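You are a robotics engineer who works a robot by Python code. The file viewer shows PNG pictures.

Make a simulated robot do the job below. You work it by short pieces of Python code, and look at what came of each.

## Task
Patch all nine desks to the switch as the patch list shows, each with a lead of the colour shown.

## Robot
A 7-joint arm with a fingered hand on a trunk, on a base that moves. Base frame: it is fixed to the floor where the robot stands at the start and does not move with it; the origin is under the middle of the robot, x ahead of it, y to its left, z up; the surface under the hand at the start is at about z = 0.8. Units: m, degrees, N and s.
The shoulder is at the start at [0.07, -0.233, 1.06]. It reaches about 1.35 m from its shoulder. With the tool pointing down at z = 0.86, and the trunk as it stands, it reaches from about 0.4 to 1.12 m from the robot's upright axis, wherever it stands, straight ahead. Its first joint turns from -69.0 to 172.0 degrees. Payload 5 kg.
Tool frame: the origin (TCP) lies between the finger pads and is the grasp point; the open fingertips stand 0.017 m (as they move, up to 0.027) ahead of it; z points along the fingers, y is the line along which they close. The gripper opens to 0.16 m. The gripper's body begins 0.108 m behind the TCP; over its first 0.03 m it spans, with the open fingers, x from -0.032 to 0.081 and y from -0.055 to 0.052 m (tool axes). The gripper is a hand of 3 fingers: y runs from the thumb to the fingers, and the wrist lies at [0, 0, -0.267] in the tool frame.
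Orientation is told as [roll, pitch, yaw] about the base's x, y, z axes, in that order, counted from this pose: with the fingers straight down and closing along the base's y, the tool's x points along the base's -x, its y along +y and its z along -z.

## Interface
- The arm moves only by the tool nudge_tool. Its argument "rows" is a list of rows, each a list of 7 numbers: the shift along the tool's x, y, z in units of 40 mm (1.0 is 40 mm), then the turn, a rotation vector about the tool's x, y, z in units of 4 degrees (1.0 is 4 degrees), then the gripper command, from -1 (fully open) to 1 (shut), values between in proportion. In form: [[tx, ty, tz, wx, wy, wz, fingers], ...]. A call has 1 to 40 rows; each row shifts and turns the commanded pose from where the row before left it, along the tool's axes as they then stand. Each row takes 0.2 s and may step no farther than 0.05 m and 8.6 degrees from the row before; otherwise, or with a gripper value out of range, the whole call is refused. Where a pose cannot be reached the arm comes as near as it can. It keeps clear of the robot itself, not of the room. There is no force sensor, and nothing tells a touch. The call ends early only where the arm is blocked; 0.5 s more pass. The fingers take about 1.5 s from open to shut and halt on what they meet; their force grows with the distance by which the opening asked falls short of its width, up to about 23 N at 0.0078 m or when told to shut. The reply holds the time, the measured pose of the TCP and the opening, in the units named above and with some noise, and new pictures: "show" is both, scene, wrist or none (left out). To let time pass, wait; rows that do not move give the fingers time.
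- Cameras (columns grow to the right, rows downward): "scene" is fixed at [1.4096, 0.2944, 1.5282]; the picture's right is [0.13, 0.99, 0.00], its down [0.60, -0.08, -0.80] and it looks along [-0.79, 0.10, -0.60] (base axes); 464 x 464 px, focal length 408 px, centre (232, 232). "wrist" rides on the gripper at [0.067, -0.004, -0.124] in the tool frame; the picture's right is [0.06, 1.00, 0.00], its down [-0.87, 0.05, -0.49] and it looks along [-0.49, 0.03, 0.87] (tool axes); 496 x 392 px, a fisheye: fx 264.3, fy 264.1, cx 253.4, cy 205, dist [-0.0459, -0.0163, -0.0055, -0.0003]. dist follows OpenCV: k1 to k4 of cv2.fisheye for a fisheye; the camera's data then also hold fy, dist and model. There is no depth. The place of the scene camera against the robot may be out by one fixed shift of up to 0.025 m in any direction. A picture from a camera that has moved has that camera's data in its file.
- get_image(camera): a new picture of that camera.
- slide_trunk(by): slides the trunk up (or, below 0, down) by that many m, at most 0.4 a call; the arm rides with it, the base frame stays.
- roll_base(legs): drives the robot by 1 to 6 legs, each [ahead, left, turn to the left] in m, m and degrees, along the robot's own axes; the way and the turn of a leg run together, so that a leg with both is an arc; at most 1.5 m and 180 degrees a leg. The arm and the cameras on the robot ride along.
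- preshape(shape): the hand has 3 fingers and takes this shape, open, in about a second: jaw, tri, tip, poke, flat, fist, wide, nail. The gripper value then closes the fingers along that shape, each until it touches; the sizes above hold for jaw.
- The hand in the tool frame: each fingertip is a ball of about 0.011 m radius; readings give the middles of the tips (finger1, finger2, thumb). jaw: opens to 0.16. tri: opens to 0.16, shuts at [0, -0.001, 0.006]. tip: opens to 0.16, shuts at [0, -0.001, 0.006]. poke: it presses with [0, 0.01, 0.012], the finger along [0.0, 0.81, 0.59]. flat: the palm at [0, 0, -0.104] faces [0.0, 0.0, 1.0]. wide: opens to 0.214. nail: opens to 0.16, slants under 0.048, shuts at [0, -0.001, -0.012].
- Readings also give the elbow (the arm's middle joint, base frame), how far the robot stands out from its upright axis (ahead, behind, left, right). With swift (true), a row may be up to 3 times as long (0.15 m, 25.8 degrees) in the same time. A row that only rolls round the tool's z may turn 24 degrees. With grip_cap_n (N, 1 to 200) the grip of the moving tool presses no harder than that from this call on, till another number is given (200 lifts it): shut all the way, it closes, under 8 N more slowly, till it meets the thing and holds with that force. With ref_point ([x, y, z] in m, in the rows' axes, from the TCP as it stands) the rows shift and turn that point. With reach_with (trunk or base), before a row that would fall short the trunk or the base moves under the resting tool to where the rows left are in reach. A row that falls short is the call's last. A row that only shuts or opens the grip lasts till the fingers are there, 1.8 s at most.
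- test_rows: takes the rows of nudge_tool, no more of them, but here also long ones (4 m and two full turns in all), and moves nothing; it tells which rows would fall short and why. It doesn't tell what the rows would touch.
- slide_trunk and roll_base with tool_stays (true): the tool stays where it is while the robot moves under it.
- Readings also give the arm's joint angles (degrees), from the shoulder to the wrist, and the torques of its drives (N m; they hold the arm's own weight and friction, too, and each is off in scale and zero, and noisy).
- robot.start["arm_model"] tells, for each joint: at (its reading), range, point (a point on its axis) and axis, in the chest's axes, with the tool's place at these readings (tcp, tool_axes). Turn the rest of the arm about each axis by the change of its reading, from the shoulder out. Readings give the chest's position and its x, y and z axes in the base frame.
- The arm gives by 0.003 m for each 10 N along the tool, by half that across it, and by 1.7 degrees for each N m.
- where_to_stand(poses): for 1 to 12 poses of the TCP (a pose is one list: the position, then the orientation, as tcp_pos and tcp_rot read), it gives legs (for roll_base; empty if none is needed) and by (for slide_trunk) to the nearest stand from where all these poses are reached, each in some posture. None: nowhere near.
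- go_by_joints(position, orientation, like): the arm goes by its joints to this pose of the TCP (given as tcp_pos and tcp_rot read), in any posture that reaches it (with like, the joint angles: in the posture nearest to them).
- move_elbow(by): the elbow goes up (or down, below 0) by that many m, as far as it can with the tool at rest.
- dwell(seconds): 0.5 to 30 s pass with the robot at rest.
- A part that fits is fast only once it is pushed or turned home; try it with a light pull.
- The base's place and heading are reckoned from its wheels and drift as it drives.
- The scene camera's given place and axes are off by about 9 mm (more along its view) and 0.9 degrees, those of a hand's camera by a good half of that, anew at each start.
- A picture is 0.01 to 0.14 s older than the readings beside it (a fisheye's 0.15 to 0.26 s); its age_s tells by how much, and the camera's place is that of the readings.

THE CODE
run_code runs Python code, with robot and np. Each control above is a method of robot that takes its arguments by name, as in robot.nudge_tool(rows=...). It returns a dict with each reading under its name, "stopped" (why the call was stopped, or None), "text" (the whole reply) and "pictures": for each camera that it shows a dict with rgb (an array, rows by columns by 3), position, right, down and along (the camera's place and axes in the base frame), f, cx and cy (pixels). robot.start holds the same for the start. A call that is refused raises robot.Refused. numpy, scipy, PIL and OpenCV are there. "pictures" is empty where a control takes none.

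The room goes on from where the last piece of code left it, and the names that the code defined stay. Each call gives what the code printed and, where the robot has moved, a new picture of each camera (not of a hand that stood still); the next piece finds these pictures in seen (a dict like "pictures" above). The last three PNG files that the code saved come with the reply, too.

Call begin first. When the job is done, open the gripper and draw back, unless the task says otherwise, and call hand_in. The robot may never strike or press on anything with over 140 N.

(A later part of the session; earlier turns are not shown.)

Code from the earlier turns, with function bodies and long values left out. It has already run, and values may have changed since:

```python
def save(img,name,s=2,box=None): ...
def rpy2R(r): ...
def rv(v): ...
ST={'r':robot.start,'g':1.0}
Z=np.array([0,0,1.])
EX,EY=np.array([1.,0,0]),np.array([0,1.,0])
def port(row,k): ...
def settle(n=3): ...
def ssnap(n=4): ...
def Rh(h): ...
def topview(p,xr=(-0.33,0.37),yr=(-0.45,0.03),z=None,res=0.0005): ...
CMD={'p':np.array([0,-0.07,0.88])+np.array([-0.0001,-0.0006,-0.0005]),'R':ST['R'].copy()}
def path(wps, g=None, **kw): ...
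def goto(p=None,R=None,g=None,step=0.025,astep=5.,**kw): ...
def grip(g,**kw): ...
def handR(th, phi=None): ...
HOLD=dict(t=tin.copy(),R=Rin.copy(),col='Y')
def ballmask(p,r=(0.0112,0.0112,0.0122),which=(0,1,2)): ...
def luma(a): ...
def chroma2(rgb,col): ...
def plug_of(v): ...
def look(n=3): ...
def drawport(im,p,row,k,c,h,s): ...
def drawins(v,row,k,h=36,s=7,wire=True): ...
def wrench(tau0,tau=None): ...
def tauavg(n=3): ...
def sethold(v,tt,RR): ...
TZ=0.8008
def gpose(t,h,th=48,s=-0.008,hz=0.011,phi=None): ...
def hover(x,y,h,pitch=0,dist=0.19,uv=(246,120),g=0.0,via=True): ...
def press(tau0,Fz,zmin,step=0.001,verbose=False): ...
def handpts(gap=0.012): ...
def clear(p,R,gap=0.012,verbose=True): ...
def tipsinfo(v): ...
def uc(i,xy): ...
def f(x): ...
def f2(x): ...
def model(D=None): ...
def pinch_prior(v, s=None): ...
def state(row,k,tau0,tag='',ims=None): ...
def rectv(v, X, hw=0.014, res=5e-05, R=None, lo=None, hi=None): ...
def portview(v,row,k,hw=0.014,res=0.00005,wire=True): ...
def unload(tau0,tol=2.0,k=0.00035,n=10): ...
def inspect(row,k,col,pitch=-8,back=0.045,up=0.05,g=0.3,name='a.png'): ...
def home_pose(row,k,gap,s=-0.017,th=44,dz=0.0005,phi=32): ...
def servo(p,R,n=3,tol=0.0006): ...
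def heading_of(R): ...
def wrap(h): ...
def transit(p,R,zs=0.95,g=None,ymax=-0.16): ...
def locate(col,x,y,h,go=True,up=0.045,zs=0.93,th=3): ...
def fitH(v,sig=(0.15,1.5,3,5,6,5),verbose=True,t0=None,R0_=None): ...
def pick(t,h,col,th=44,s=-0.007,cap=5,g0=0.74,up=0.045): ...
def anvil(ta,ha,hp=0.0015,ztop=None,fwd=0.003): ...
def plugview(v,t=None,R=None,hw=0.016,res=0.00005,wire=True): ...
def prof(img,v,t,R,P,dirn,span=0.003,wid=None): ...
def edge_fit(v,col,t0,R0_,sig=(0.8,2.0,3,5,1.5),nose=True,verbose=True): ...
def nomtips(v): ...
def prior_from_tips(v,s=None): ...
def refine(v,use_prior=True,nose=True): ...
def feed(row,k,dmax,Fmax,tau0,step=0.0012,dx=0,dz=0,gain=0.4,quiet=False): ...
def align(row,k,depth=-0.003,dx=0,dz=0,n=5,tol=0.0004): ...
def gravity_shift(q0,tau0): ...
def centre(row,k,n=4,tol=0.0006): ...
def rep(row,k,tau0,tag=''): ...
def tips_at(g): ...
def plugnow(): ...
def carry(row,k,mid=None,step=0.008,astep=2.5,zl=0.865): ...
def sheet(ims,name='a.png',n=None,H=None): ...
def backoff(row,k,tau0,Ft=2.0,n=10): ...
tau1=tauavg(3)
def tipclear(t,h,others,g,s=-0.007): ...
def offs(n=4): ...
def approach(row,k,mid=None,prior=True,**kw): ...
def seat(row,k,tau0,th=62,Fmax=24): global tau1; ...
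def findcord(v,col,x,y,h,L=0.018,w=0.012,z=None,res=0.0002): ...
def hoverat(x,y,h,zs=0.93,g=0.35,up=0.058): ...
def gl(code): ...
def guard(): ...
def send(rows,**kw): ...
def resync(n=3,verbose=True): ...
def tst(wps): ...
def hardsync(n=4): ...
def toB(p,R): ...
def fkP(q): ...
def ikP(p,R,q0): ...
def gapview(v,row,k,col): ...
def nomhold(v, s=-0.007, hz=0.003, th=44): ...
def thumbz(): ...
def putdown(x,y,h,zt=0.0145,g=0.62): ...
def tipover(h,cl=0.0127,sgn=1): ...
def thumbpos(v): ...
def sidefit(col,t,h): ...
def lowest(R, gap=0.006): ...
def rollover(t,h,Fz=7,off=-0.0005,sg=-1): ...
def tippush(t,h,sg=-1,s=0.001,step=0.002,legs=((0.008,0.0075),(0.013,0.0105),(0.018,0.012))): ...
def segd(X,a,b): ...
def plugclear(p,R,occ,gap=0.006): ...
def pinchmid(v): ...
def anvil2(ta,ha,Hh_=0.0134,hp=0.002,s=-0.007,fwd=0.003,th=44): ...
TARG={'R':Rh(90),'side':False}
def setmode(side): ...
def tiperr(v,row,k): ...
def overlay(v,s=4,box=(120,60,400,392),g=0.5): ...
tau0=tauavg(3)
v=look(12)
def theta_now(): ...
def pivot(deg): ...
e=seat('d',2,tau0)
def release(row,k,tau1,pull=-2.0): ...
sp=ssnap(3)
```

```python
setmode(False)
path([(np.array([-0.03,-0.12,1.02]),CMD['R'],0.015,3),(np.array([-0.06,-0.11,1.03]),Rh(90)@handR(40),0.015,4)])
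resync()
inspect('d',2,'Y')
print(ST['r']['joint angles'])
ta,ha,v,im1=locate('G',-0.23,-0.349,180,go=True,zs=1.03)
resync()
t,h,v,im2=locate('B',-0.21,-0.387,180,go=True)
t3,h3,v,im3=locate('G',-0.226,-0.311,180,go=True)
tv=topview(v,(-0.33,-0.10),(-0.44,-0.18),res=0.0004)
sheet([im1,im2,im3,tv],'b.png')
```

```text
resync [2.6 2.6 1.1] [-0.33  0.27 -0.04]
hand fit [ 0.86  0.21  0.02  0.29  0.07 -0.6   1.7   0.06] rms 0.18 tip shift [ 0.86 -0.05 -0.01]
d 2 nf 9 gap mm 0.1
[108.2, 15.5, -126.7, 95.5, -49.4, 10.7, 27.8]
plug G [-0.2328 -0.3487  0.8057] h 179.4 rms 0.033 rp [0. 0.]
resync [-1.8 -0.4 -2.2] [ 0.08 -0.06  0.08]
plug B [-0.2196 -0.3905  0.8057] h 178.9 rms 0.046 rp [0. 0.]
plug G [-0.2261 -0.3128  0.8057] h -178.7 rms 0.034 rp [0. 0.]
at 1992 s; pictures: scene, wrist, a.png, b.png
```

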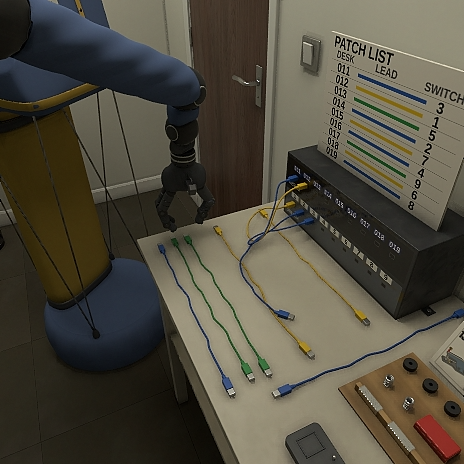

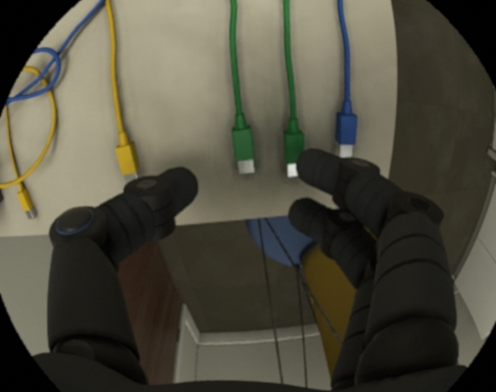

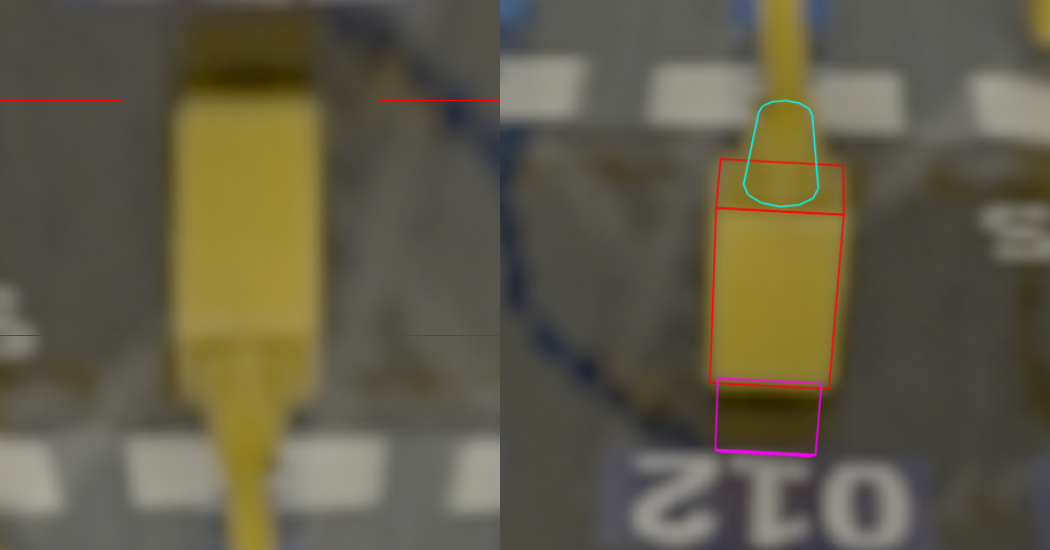

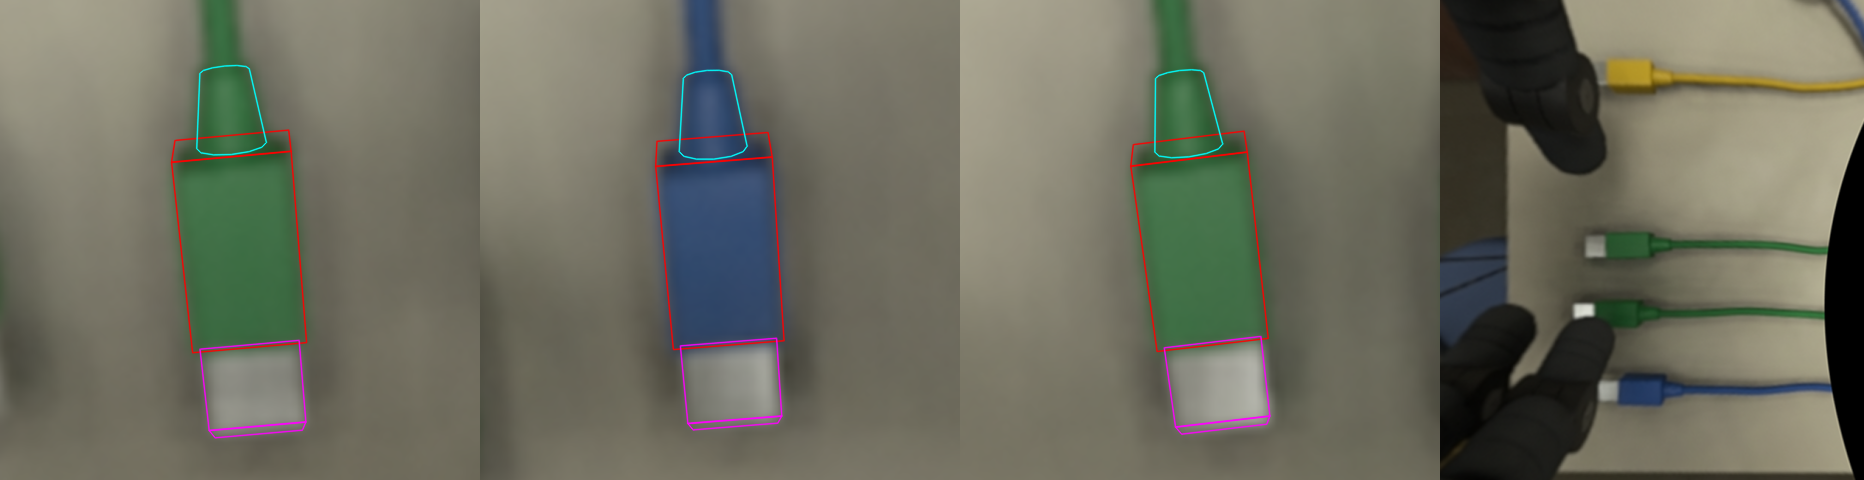

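```python
tL1a,hL1a=t.copy(),h; tL2a,hL2a=ta.copy(),ha; tL3a,hL3a=t3.copy(),wrap(h3)
t,h,v,im2=locate('B',0.228,-0.397,0,go=True,zs=1.0)
resync()
ims=pick(t,h,'B',g0=0.75)
sheet([im2]+ims)
```

```text
plug B [ 0.2234 -0.3993  0.8057] h -1.2 rms 0.040 rp [0. 0.]
resync [ 1.1 -3.2 -0.3] [ 0.16  0.33 -0.11]
hand fit [-0.06  0.67  0.69  0.59 -0.75  0.89  3.04 -1.16] rms 0.35 tip shift [-0.06  1.05  1.01]
touch 4.9 pressed 4.5 [  2.1   3.3 -11.5]
hand fit [-0.03  0.5  -1.28 -0.75  5.81  1.24  1.65 -3.07] rms 0.35 tip shift [-0.16  1.01 -3.76]
hand fit [ 0.02 -0.68 -0.93  1.4  -1.45 -2.56  0.04 -0.18] rms 0.40 tip shift [-0.01 -1.78 -0.33]
tips in plug frame [[-6.6, 15.8, 8.8], [9.5, -2.1, 26.8], [-5.5, -17.8, 9.2]] gap 0.0034
at 2032 s; pictures: scene, wrist, a.png
```

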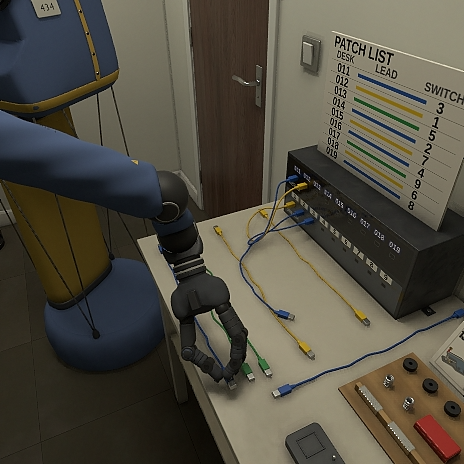

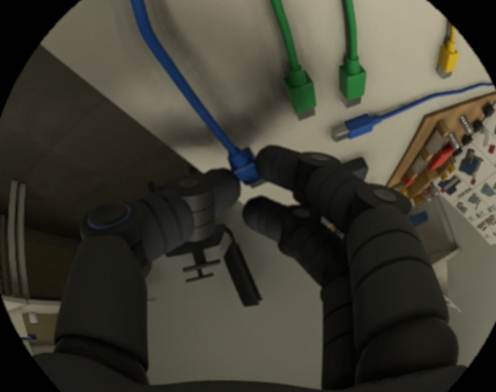

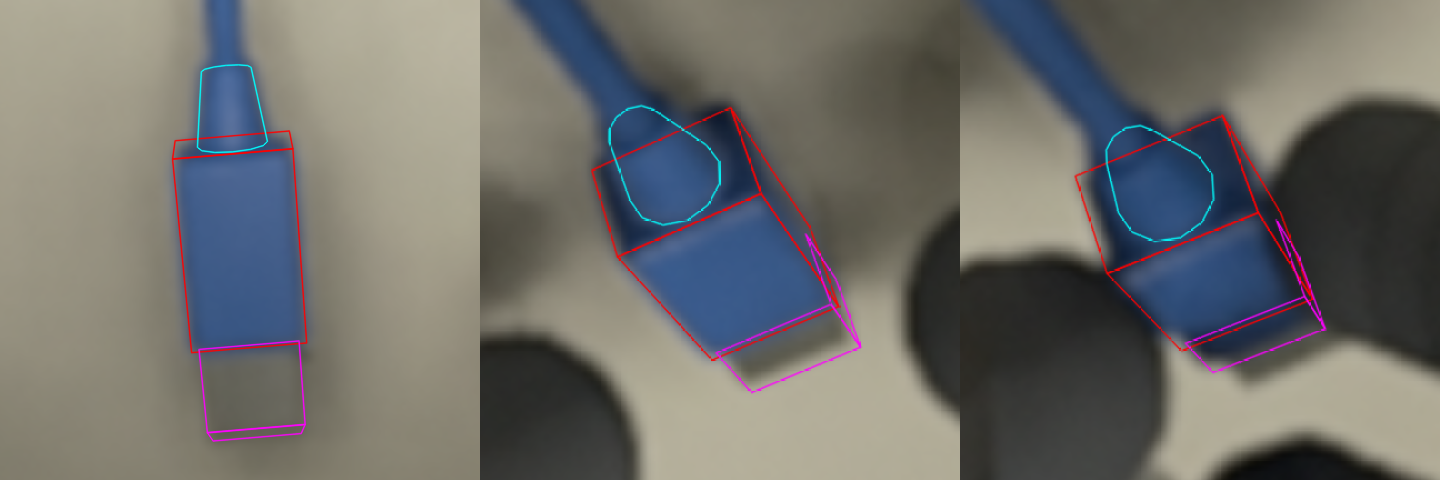

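```python
goto(CMD['p']+Z*0.04-EX*0.01,step=0.008)
pg,Rg=gpose(np.array([0.175,-0.268,TZ+0.0049]),8,44,-0.007)
goto(pg+Z*0.06,Rg,step=0.008,astep=2.5)
putdown(0.175,-0.268,8,g=0.76)
goto(CMD['p']+Z*0.03,step=0.008)
tL1b,hL1b,v,im0=locate('B',0.175,-0.268,8,go=True)
t,h,v,im2=locate('B',tL1a[0],tL1a[1],hL1a,go=True,zs=1.0)
ta,ha,v,im1=locate('G',tL3a[0],tL3a[1],hL3a,go=False)
sheet([im0,im2,im1])
```

```text
resync [-0.7  0.1  4.1] [-0.17  0.09  0.03]
down at 12.9 [ 0.2 -0.5 -0.7]
plug B [ 0.1756 -0.2651  0.8057] h 16.0 rms 0.037 rp [0. 0.]
plug B [-0.2426 -0.3945  0.8057] h 179.6 rms 0.083 rp [0. 0.]
plug G [-0.2272 -0.3123  0.8057] h -178.4 rms 0.035 rp [0. 0.]
at 2078 s; pictures: scene, wrist, a.png
```

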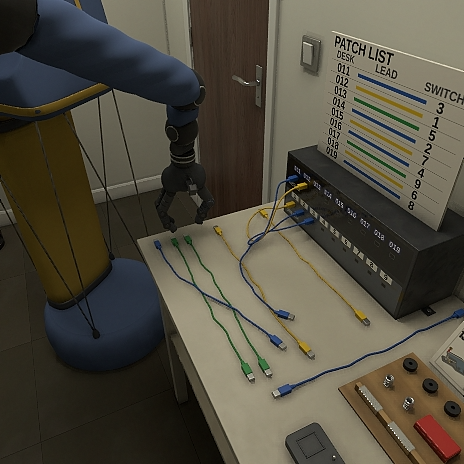

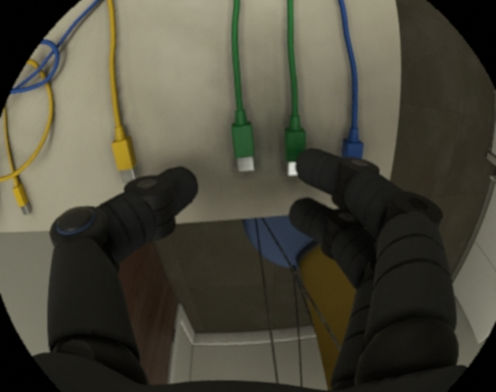

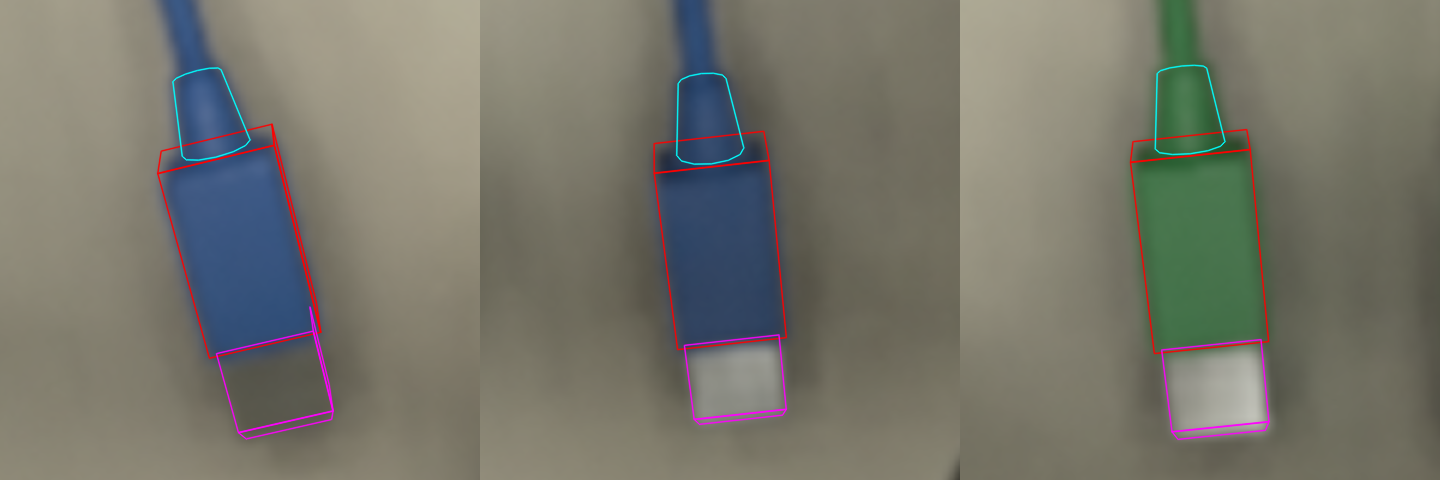

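```python
ha=wrap(ha)
t,h,v,im2=locate('B',t[0],t[1],wrap(h),go=True); h=wrap(h)
resync()
ims=pick(t,h,'B',g0=0.76)
ims+=anvil(ta,ha)
sheet(ims,H=380)
```

```text
plug B [-0.243  -0.3951  0.8057] h 179.6 rms 0.037 rp [0. 0.]
resync [ 2.   1.8 -2.1] [0.1  0.03 0.04]
hand fit [-0.1  -0.4   0.26  0.09 -0.69  1.01  2.22 -0.78] rms 0.37 tip shift [-0.11  0.04  0.56]
touch 4.6 pressed 3.3 [  1.4  -1.  -10.4]
hand fit [-0.06 -0.62 -1.43 -1.98  5.6   0.09  0.71 -2.12] rms 0.34 tip shift [-0.18 -0.62 -3.82]
hand fit [ 0.   -0.56 -0.62 -1.86 -1.59 -2.07 -1.22 -2.21] rms 0.36 tip shift [-0.02 -1.43  0.07]
tips in plug frame [[-7.4, 15.0, 9.2], [9.9, -4.6, 26.0], [-6.0, -16.2, 8.7]] gap 0.0022
(3.7 -0.1 31.2) (2.6 0.4 31.2) (2.2 -1.8 31.2) (2.2 -2.2 31.2) (1.7 -2.7 31.2) (0.4 -4.2 31.2) (-0.3 -6.4 31.8) (-0.9 -6.0 32.7) (-1.9 -5.5 32.7) (-3.0 -5.9 32.7) (-2.6 -5.2 32.7) (-4.6 -5.5 32.7) (-7.2 -2.1 30.6) 
hand fit [  0.01   1.07   0.84 -13.87   1.99   3.04   3.52  -7.17] rms 0.33 tip shift [-0.04  2.25 -0.16]
tips in plug frame [[-6.7, 12.3, 3.4], [7.6, -12.1, 16.2], [-6.4, -14.8, -2.8]] gap 0.0004
at 2131 s; pictures: scene, wrist, a.png
```

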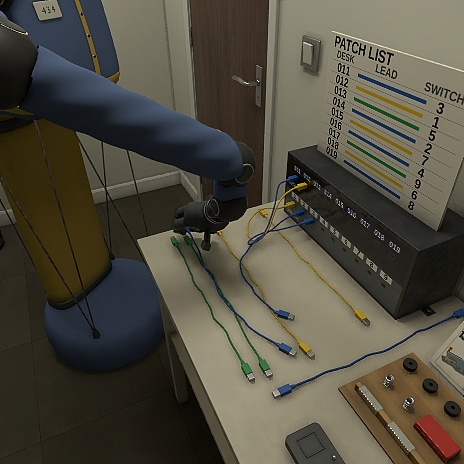

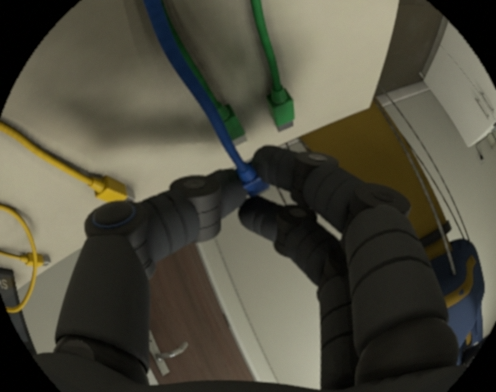

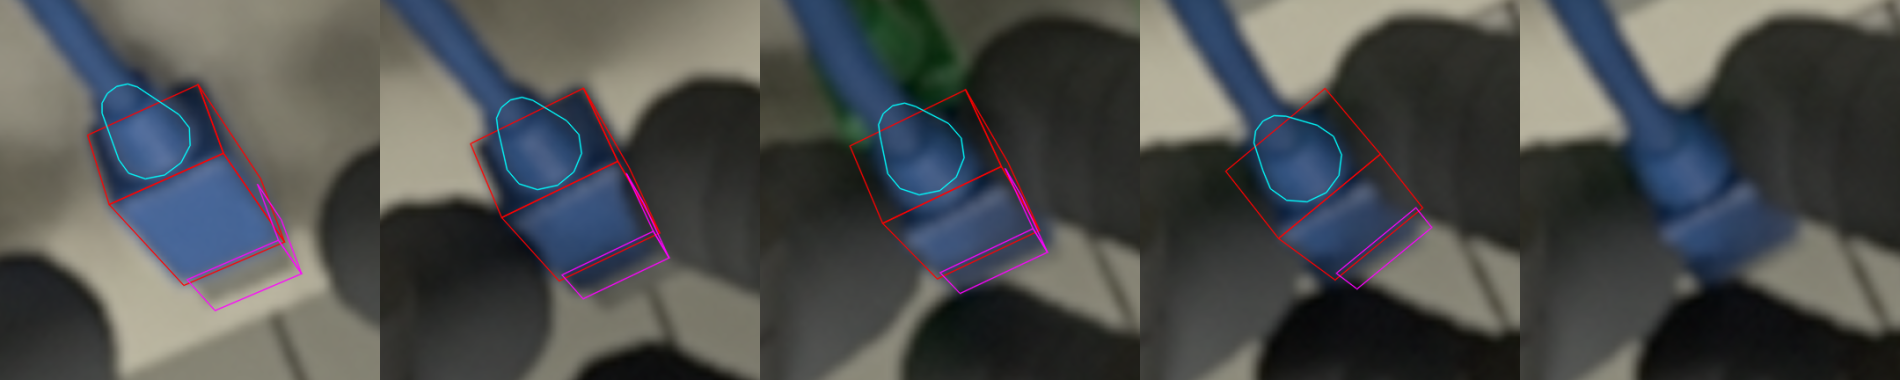

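```python
def resethold(hz=0.002,s=-0.008):
    v=settle(4); t0,Rn=nomhold(v,s=s,hz=hz); sethold(v,t0,Rn)
    HOLD['t'],HOLD['R']=prior_from_tips(v); tipsinfo(v); return v
v=resethold()
v=approach('s',4,mid=[(-0.17,-0.27,0.90,150),(-0.06,-0.19,0.90,100)],zl=0.875,prior=False)
```

```text
tips in plug frame [[-7.8, 12.2, 0.7], [6.8, -8.2, 17.6], [-8.2, -15.4, 3.3]] gap 0.0003
edge fit [-0.38  0.65 -2.93  3.18 -1.36] tip shift [-0.04 -0.99 -0.69] fr0.1 fr0.0 fr-0.0 fr-0.1 re0.1 re0.1 re0.0 re-0.2 re-0.1 re0.2 no-0.1
tips in plug frame [[-8.3, 11.5, -0.3], [7.1, -8.6, 17.6], [-8.5, -14.5, 1.7]] gap 0.0004
aligned 9 [ 0.56 -0.62 -0.21] [ 0.1 -0.3  0.1]
edge fit [-0.38  0.17 -2.09 -0.59 -1.79] tip shift [-0.01 -1.14  0.44] fr0.2 fr0.0 fr-0.1 fr-0.1 re0.1 re0.1 re0.1 re-0.2 re-0.1 re0.2 no-0.1
tips in plug frame [[-8.4, 11.5, -0.2], [7.4, -8.8, 17.1], [-8.2, -14.5, 1.3]] gap 0.0005
aligned 6 [-0.3   0.05 -0.21] [-0.1  0.   0.1]
at 2156 s; pictures: scene, wrist, a.png
```

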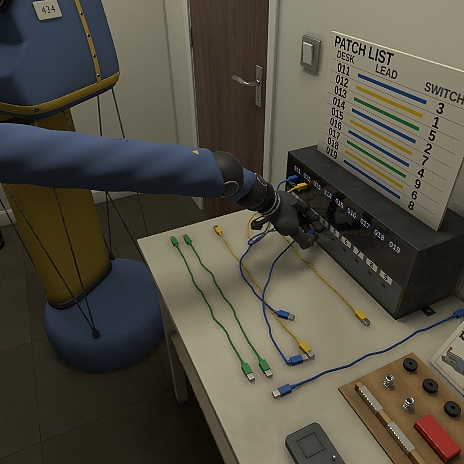

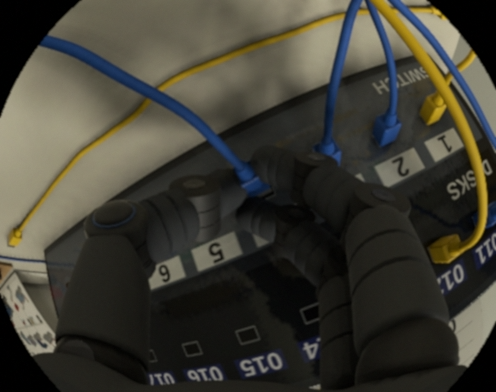

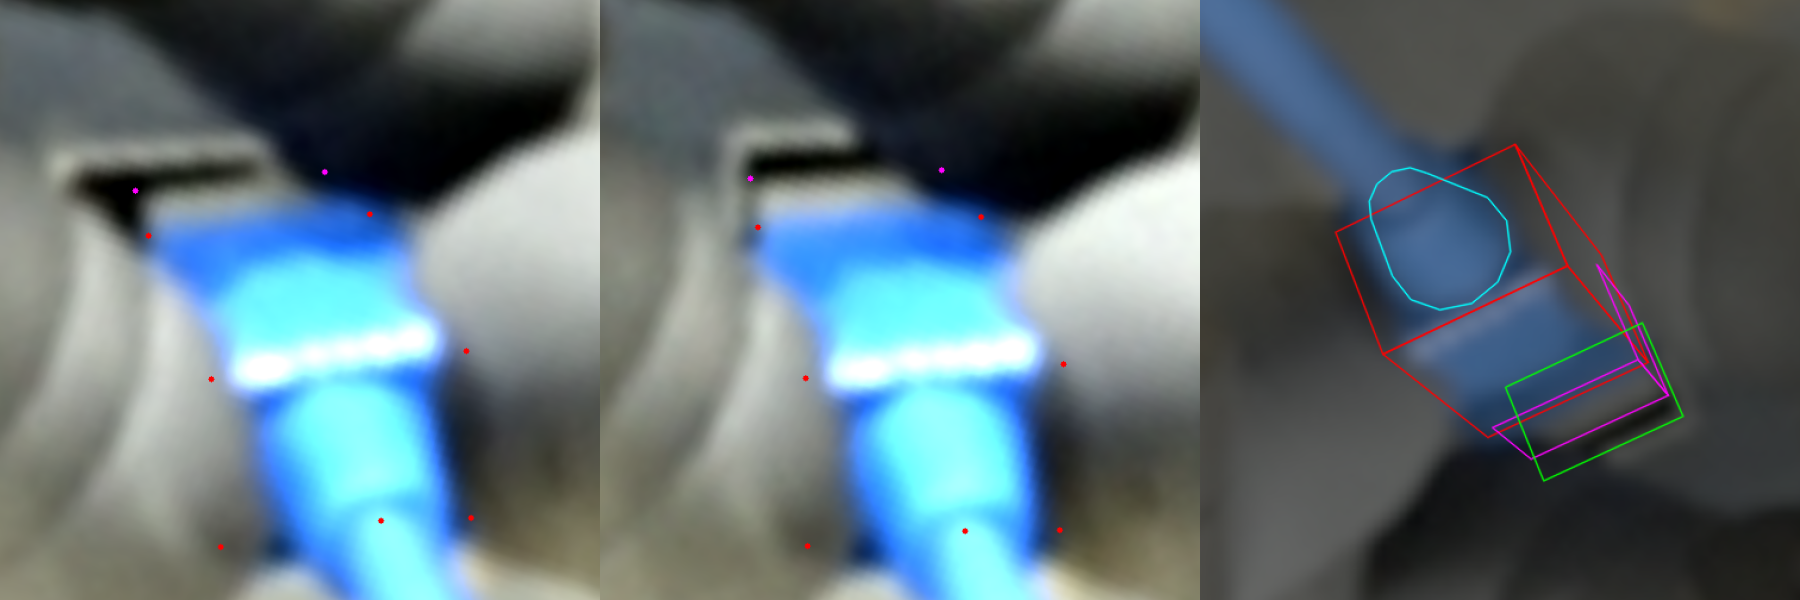

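```python
def enter(row,k,Fmax=10):
    global tau0
    tau0=tauavg(3)
    feed(row,k,0.0065,Fmax,tau0)
    v=look(8); sheet([plugview(v),portview(v,row,k)])
    e,a=tiperr(v,row,k); print('depth %.1f theta %.1f'%(e[1]*1000,theta_now()))
    return e
e=enter('s',4)
```

```text
feed (-0.3 -3.0 -0.3|-0 -1 1) (-1.3 -1.6 -0.4|-0 -0 0) (0.1 -0.3 0.4|-0 1 -1) (0.1 1.4 -0.2|0 1 -0) (0.6 1.7 0.2|0 0 -0) (0.1 2.5 0.7|0 -0 0) (0.2 3.6 0.3|0 0 -0) (-0.1 4.3 0.5|0 2 1) (-0.2 4.9 0.1|0 4 -0) (0.5 5.9 -0.2|2 5 -1) (0.3 7.0 -0.2|1 6 -1)
depth 7.0 theta 46.6
at 2171 s; pictures: scene, wrist, a.png
```

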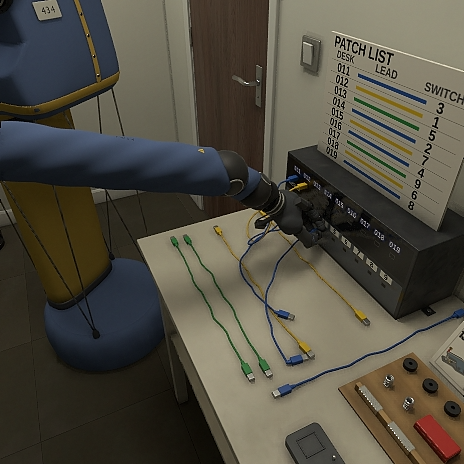

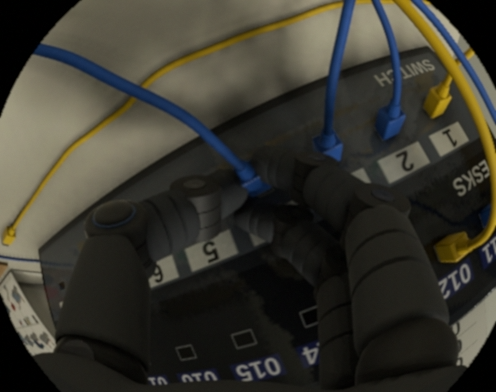

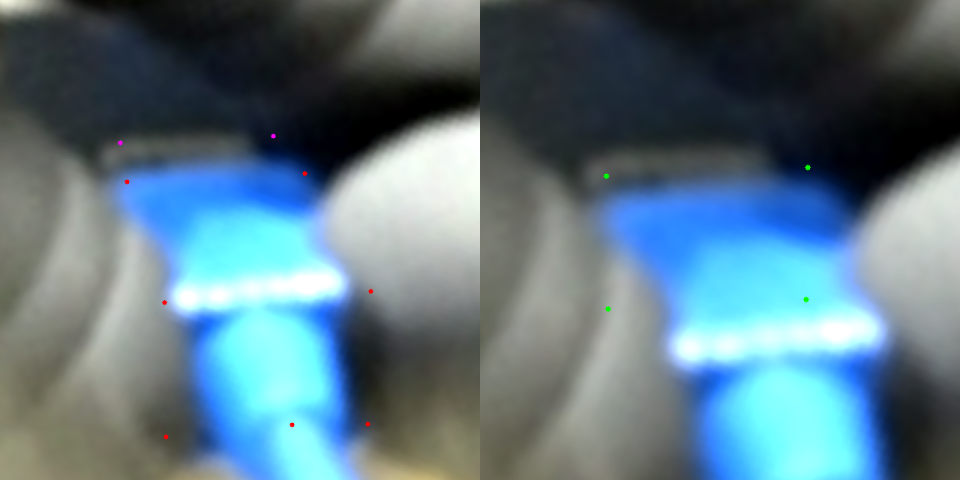

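```python
COLS={('s',1):'Y',('s',2):'B',('s',3):'B',('s',4):'B',('s',5):'G',('s',6):'Y',('s',7):'Y',('s',8):'B',('s',9):'G',
      ('d',1):'B',('d',2):'Y',('d',3):'G',('d',4):'B',('d',5):'Y',('d',6):'B',('d',7):'G',('d',8):'Y',('d',9):'B'}
def check(ports,x=None,name='a.png'):
    x=np.mean([port(*p)[0] for p in ports]) if x is None else x
    a=CMD['p'].copy(); a[2]=max(a[2],1.0); a[1]=min(a[1],-0.075)
    wp=[(a,CMD['R'],0.015,4)]
    if TARG['side']: setmode(False); wp.append((a+np.array([0,-0.03,0.02]),Rh(90)@handR(40),0.015,4))
    path(wp)
    path([(np.array([x,-0.06,1.0]),rpy2R([0,-8,90]),0.02,4)],g=0.1)
    resync(2)
    v=look(8); ims=[gapview(v,*p,COLS[p]) for p in ports]; print()
    sheet(ims,name); return v
def finish(row,k,others=()):
    e=seat(row,k,tau0)
    if e[1]<0.0124: print('NOT HOME',e); return
    release(row,k,tau1)
    return check([(row,k)]+list(others),x=port(row,k)[0])
v=finish('s',4,[('s',3)])
```

```text
backoff F [ 1.1  2.1 -1.8]
centred 8 [-0.1  6.7  0.1]
feed (-0.3 6.9 0.0|-0 0 0) (0.2 7.2 -0.1|2 2 -0) (-0.2 7.6 0.2|0 3 0) (-0.2 8.5 0.2|0 6 0) (-0.4 8.8 0.1|-0 6 -0) (-0.1 9.6 -0.0|0 9 -1) (-0.1 9.8 0.0|0 10 -1) (0.2 10.4 -0.0|1 11 -1) (0.6 13.0 0.1|1 10 -2) (0.5 14.0 0.1|1 10 -1) (0.1 14.3 0.5|-1 10 1) (0.4 14.7 0.3|2 13 -1)
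pull (0.4 14.8 0.3|2 15 -2) (-0.1 14.5 0.9|-1 5 1) (-0.1 14.5 0.9|-1 5 1) (-0.1 14.3 1.0|-0 1 1) (-0.5 14.0 0.9|-2 -2 1) (-0.4 13.7 1.1|-2 -4 1)
resync [ 0.4 -0.6  3.4] [-0.   -0.3  -0.06]
s 4 gap 0.4 rms 0.22; s 3 gap 0.4 rms 0.21;
at 2223 s; pictures: scene, wrist, b.png, a.png
```

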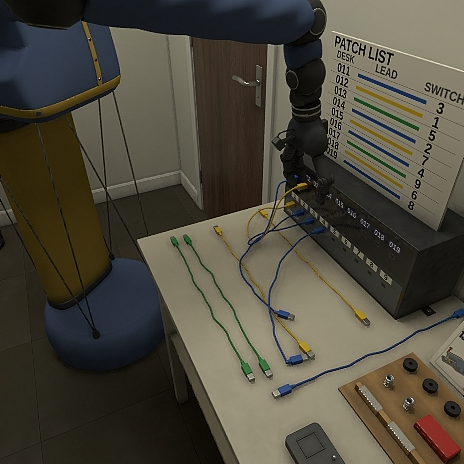

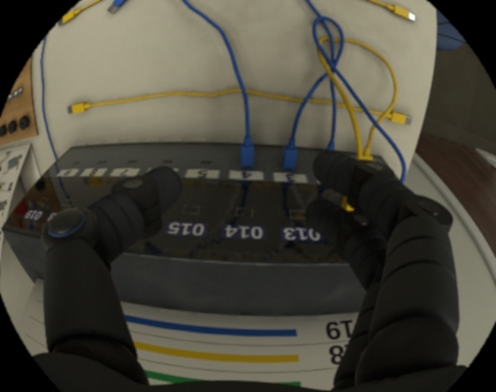

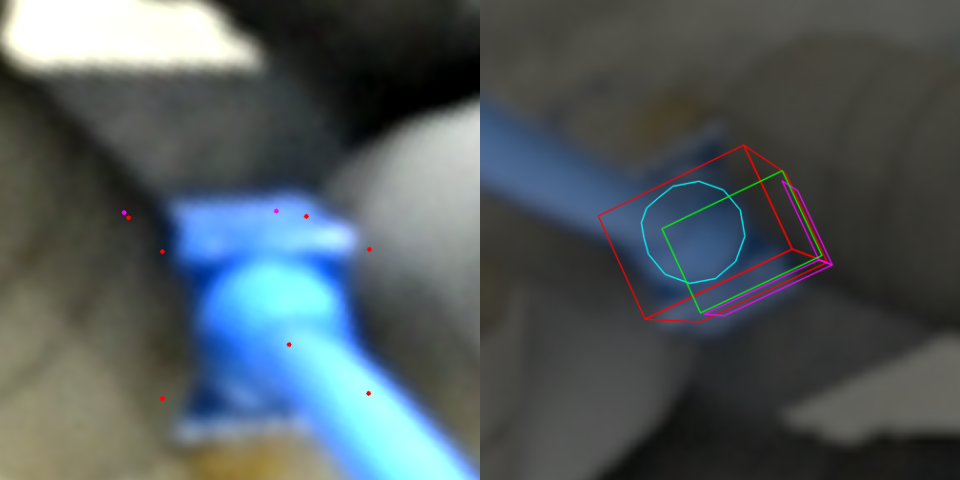

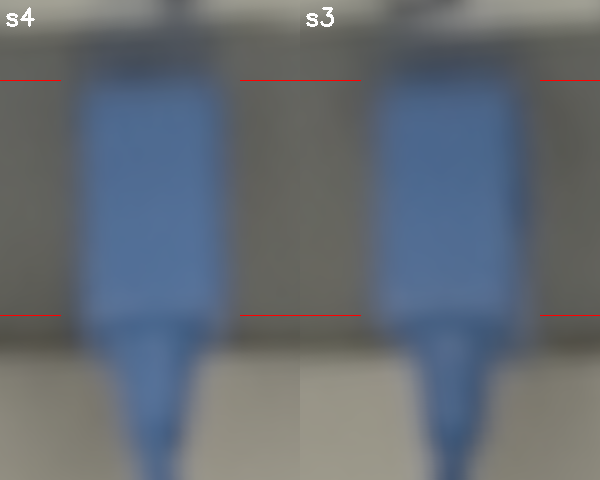

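```python
def seat(row,k,tau0,th=62,Fmax=21):
    global tau1
    backoff(row,k,tau0,3)
    pivot(th-theta_now())
    centre(row,k)
    tau1=tauavg(3)
    feed(row,k,0.0162,Fmax,tau1)
    v=look(8); sheet([plugview(v)],'b.png',H=320)
    e,a=tiperr(v,row,k)
    return e
ta,ha,v,im1=locate('G',tL2a[0],tL2a[1],180,go=True,zs=1.02); ha=wrap(ha)
resync()
t,h,v,im2=locate('G',tL3a[0],tL3a[1],181,go=True); h=wrap(h)
for g in (0.76,0.78,0.8): print(g,tipclear(t,h,[(ta,ha)],g),tipclear(t,h,[(t,h)],g))
ims=pick(t,h,'G',g0=0.79)
ims+=anvil(ta,ha)
sheet(ims,H=380)
```

```text
plug G [-0.233  -0.3495  0.8057] h 179.5 rms 0.034 rp [0. 0.]
resync [ 1.  -1.3  1.8] [ 0.07 -0.16  0.08]
plug G [-0.2253 -0.3145  0.8057] h -178.7 rms 0.031 rp [0. 0.]
0.76 [np.float64(-0.5), np.float64(40.8)] [np.float64(4.2), np.float64(5.5)]
0.78 [np.float64(-0.2), np.float64(40.1)] [np.float64(3.3), np.float64(4.8)]
0.8 [np.float64(0.2), np.float64(39.4)] [np.float64(2.4), np.float64(4.1)]
hand fit [-0.01 -0.25  0.56 -0.2   0.13  1.04  1.5  -1.56] rms 0.29 tip shift [-0.02  0.2   0.5 ]
touch 3.4 pressed 4.2 [ -0.   -1.  -11.9]
hand fit [-0.   -2.57 -0.67 -2.13  1.15 -3.19 -1.76 -1.04] rms 0.29 tip shift [-0.04 -3.94 -1.14]
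hand fit [-0.    0.12 -2.12 -0.01  4.46  0.82  0.92  0.32] rms 0.33 tip shift [-0.08  0.47 -4.02]
tips in plug frame [[-9.2, 15.0, 8.2], [5.9, -3.5, 27.0], [-8.0, -17.4, 8.9]] gap 0.0038
(1.7 1.0 32.0) (1.2 -1.3 31.9) (0.7 -3.0 33.9) (0.7 -3.2 33.9) (-1.9 0.6 29.5) (-3.3 0.8 29.0) (-3.3 1.0 29.0) (-4.4 0.4 29.0) (-4.4 -0.1 29.0) (-6.2 -2.3 29.0) 
hand fit [ 0.01  0.78  2.78 -1.31 -0.59  1.61 -0.35 -2.88] rms 0.25 tip shift [-0.    1.47  3.03]
tips in plug frame [[-9.5, 12.8, -0.4], [3.6, -10.2, 17.7], [-8.8, -13.9, 1.8]] gap 0.0
at 2278 s; pictures: scene, wrist, a.png
```

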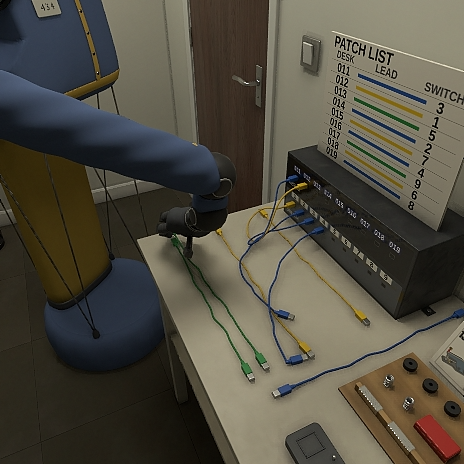

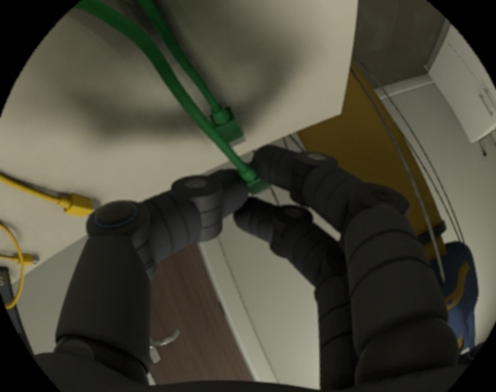

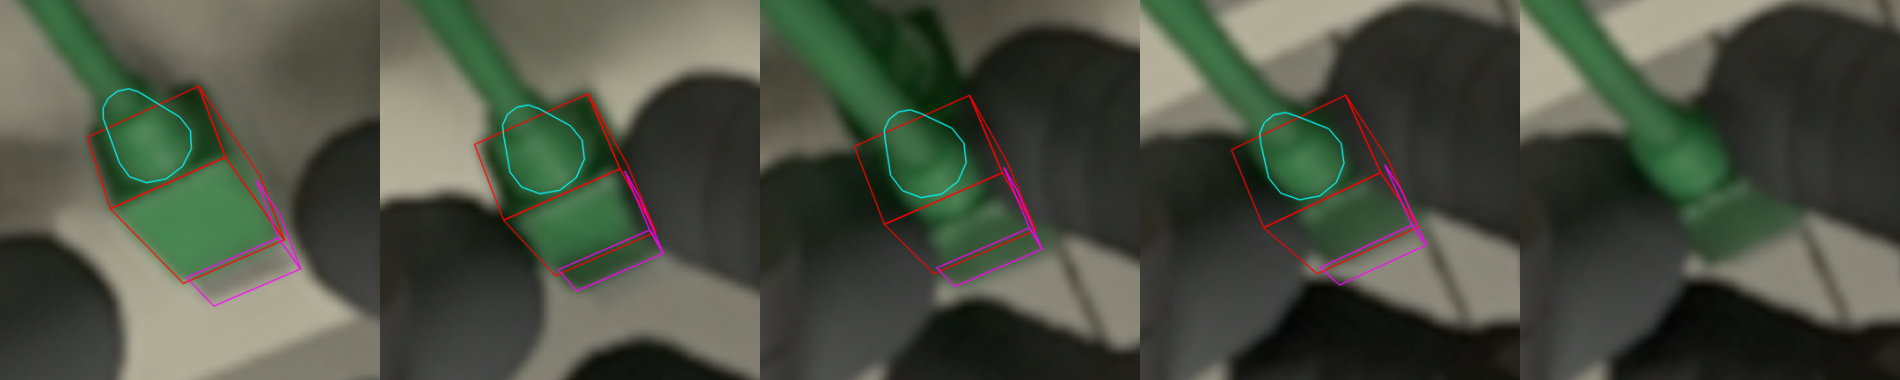

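```python
v=resethold(hz=0.001,s=-0.009)
v=approach('s',5,mid=[(-0.16,-0.24,0.90,150),(-0.03,-0.17,0.90,100)],zl=0.875,prior=False)
```

```text
tips in plug frame [[-8.8, 11.8, -0.9], [4.8, -10.7, 17.3], [-9.2, -14.8, 2.9]] gap 0.0
edge fit [-0.21 -1.23 -1.76  5.93  0.23] tip shift [-0.13 -0.15 -3.75] fr0.1 fr0.0 fr-0.0 fr-0.1 re0.1 re-0.0 re-0.1 re0.1 re-0.2 re0.1
tips in plug frame [[-8.7, 11.9, -0.9], [2.4, -10.6, 17.2], [-9.2, -14.6, 2.6]] gap 0.0
aligned 8 [ 0.12 -0.5  -0.33] [-0.  -0.2 -0.1]
edge fit [-0.21  0.25 -2.57  0.59  2.15] tip shift [-0.02  0.7  -0.03] fr0.1 fr-0.1 fr-0.1 fr0.1 re0.1 re0.1 re0.0 re-0.3 re-0.3 re0.0 no0.1
tips in plug frame [[-8.6, 12.6, -0.4], [2.2, -11.4, 16.7], [-9.8, -14.6, 2.3]] gap 0.0
aligned 10 [-0.12  0.32  0.09] [-0.   0.  -0.2]
at 2301 s; pictures: scene, wrist, a.png
```

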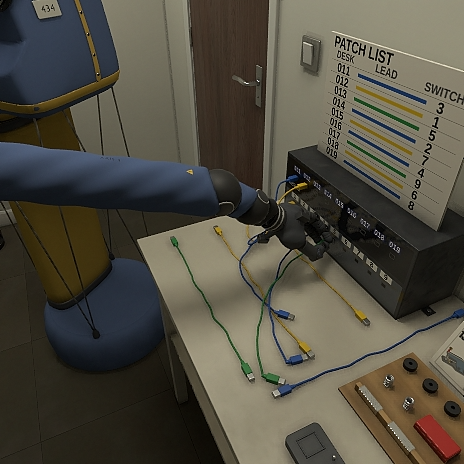

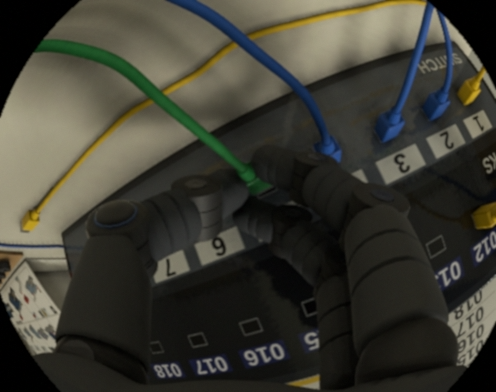

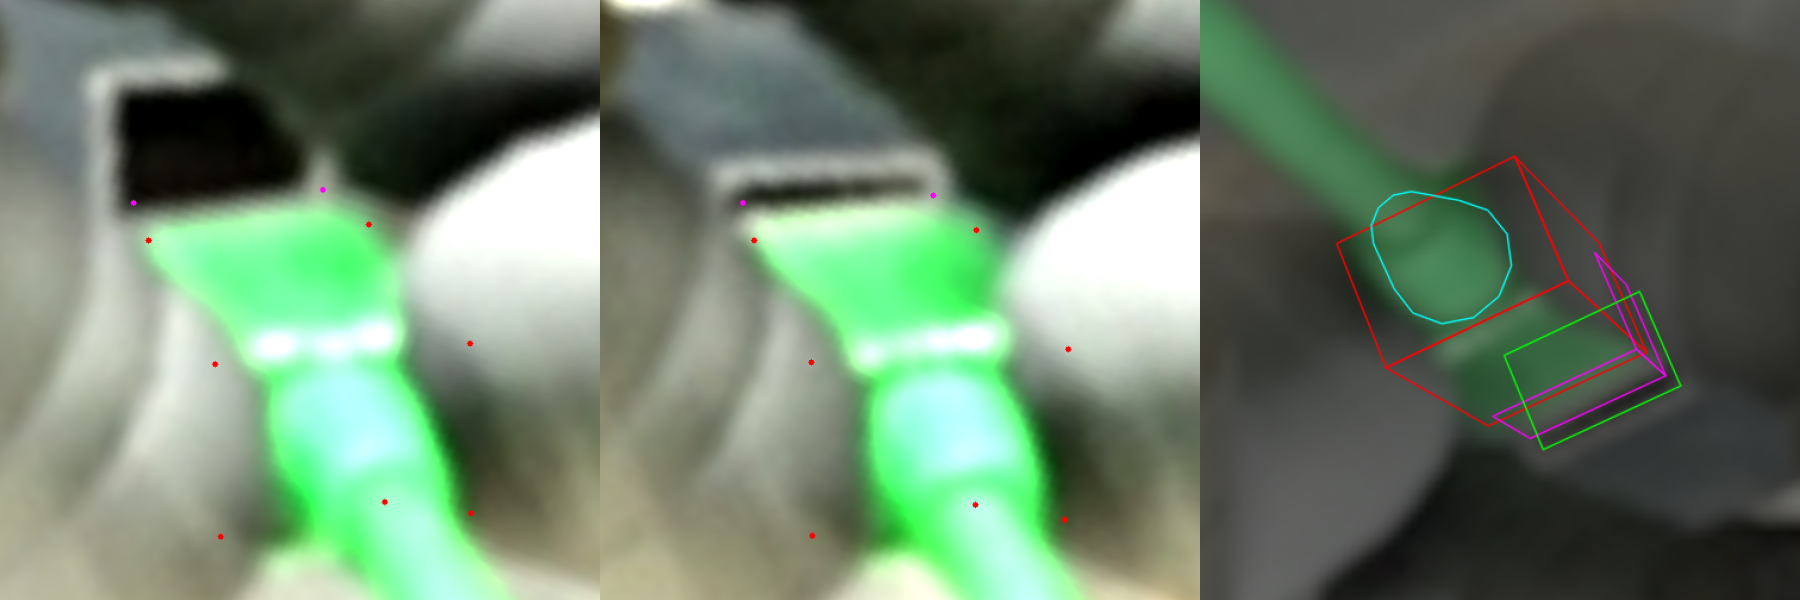

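```python
e=enter('s',5)
```

```text
feed (0.0 -2.7 0.2|0 0 0) (-0.6 -1.9 0.6|0 -1 1) (0.7 -0.5 0.1|0 0 0) (0.0 0.8 -0.6|0 1 -0) (0.1 1.7 -0.0|-0 3 -1) (0.5 2.1 -0.4|0 6 -1) (0.3 2.3 -0.1|0 8 -0) (0.5 2.5 -0.2|1 10 -0)
depth 2.5 theta 50.6
at 2313 s; pictures: scene, wrist, a.png
```

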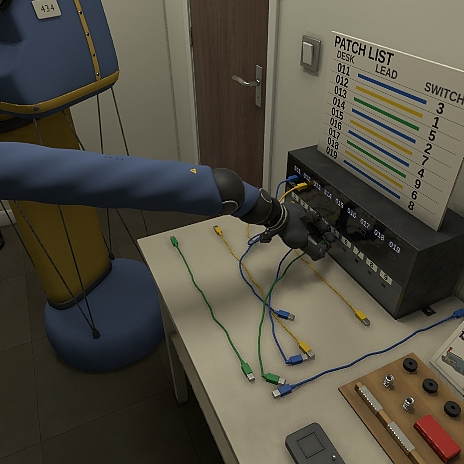

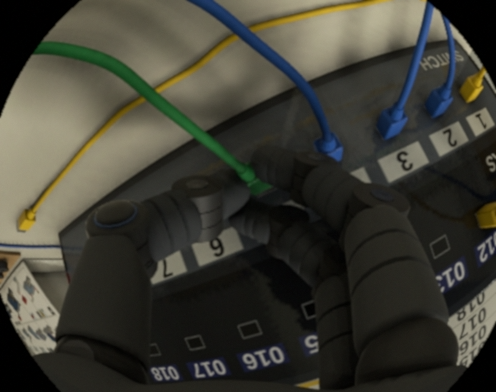

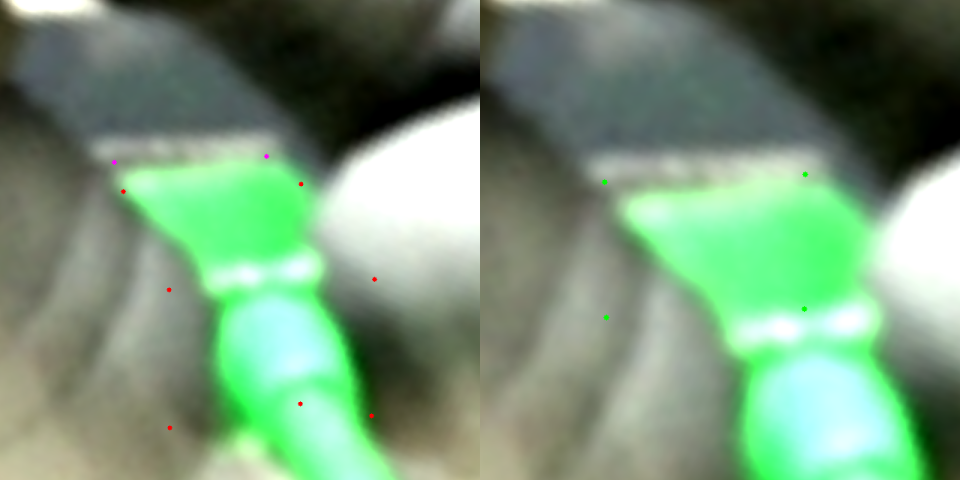

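```python
p0_=CMD['p'].copy()
for d_ in ((0,0,0.001),(0,0,-0.001),(0.001,0,0),(-0.001,0,0),(0,0,0)):
    goto(p0_+np.array(d_),step=0.001); rep('s',5,tau0,str(d_))
feed('s',5,0.0065,14,tau0)
v=look(10); sheet([plugview(v),portview(v,'s',5)],H=600)
```

```text
(0, 0, 0.001) e [ 0.4  2.6 -0.1] F [ 0.  11.5 -0.4]
(0, 0, -0.001) e [ 1.1  2.7 -1.6] F [ 0.5 10.9 -1.9]
(0.001, 0, 0) e [ 1.2  2.7 -1.4] F [ 1.5 11.3 -1.3]
(-0.001, 0, 0) e [ 0.6  2.6 -0.7] F [-0.4 10.4 -1.4]
(0, 0, 0) e [ 1.   2.8 -1.1] F [ 0.4 10.6 -1.5]
feed (1.0 2.8 -1.2|0 11 -2) (0.9 2.7 -1.0|0 12 -1) (1.1 3.6 -0.1|1 11 -1) (1.0 5.8 0.2|2 10 -1) (0.6 6.4 -0.2|0 11 -2) (0.8 7.7 0.1|1 15 -1)
at 2331 s; pictures: scene, wrist, a.png
```

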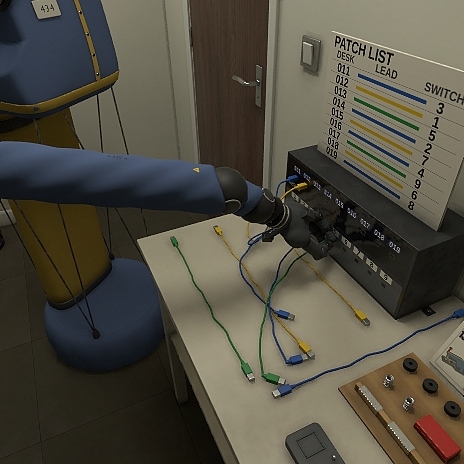

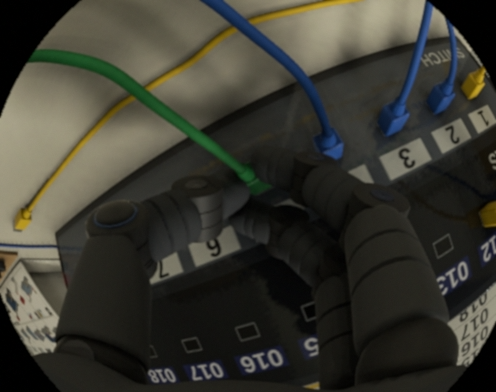

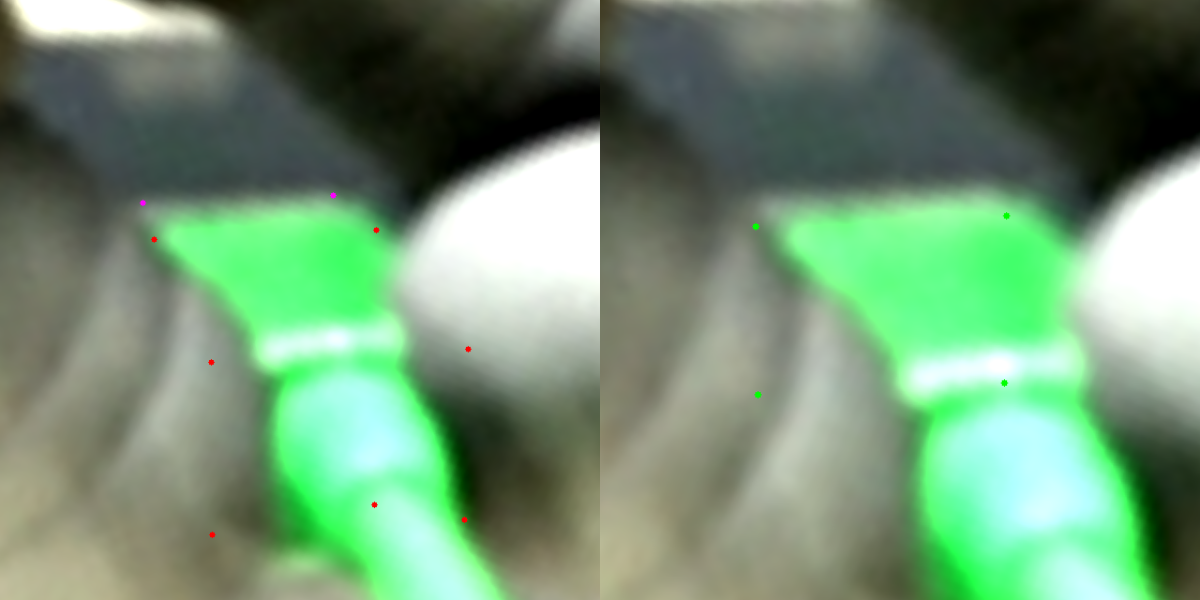

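```python
e=seat('s',5,tau0); print(e)
```

```text
backoff F [-0.5  2.9 -0.3]
centred 8 [-0.3  6.7  0.4]
feed (-0.1 6.6 0.7|0 1 -1) (-0.1 6.8 0.9|-0 2 -0) (-0.0 7.1 0.2|-0 5 -2) (0.2 7.3 0.5|1 5 -1) (0.1 7.8 1.0|1 7 -0) (0.4 8.4 0.7|2 10 -1) (0.2 9.1 1.1|2 12 -0) (-0.2 11.1 1.4|0 11 1) (-0.3 12.4 1.2|-0 9 -1) (-0.4 12.9 0.8|-1 8 -1) (-0.3 13.3 0.9|0 12 -2) (-0.1 13.5 1.0|2 13 -0) (-0.0 13.8 0.6|1 17 -2) (-0.3 14.1 0.3|-1 22 -3)
[-0.0003  0.0142  0.0003]
at 2358 s; pictures: scene, wrist, b.png
```

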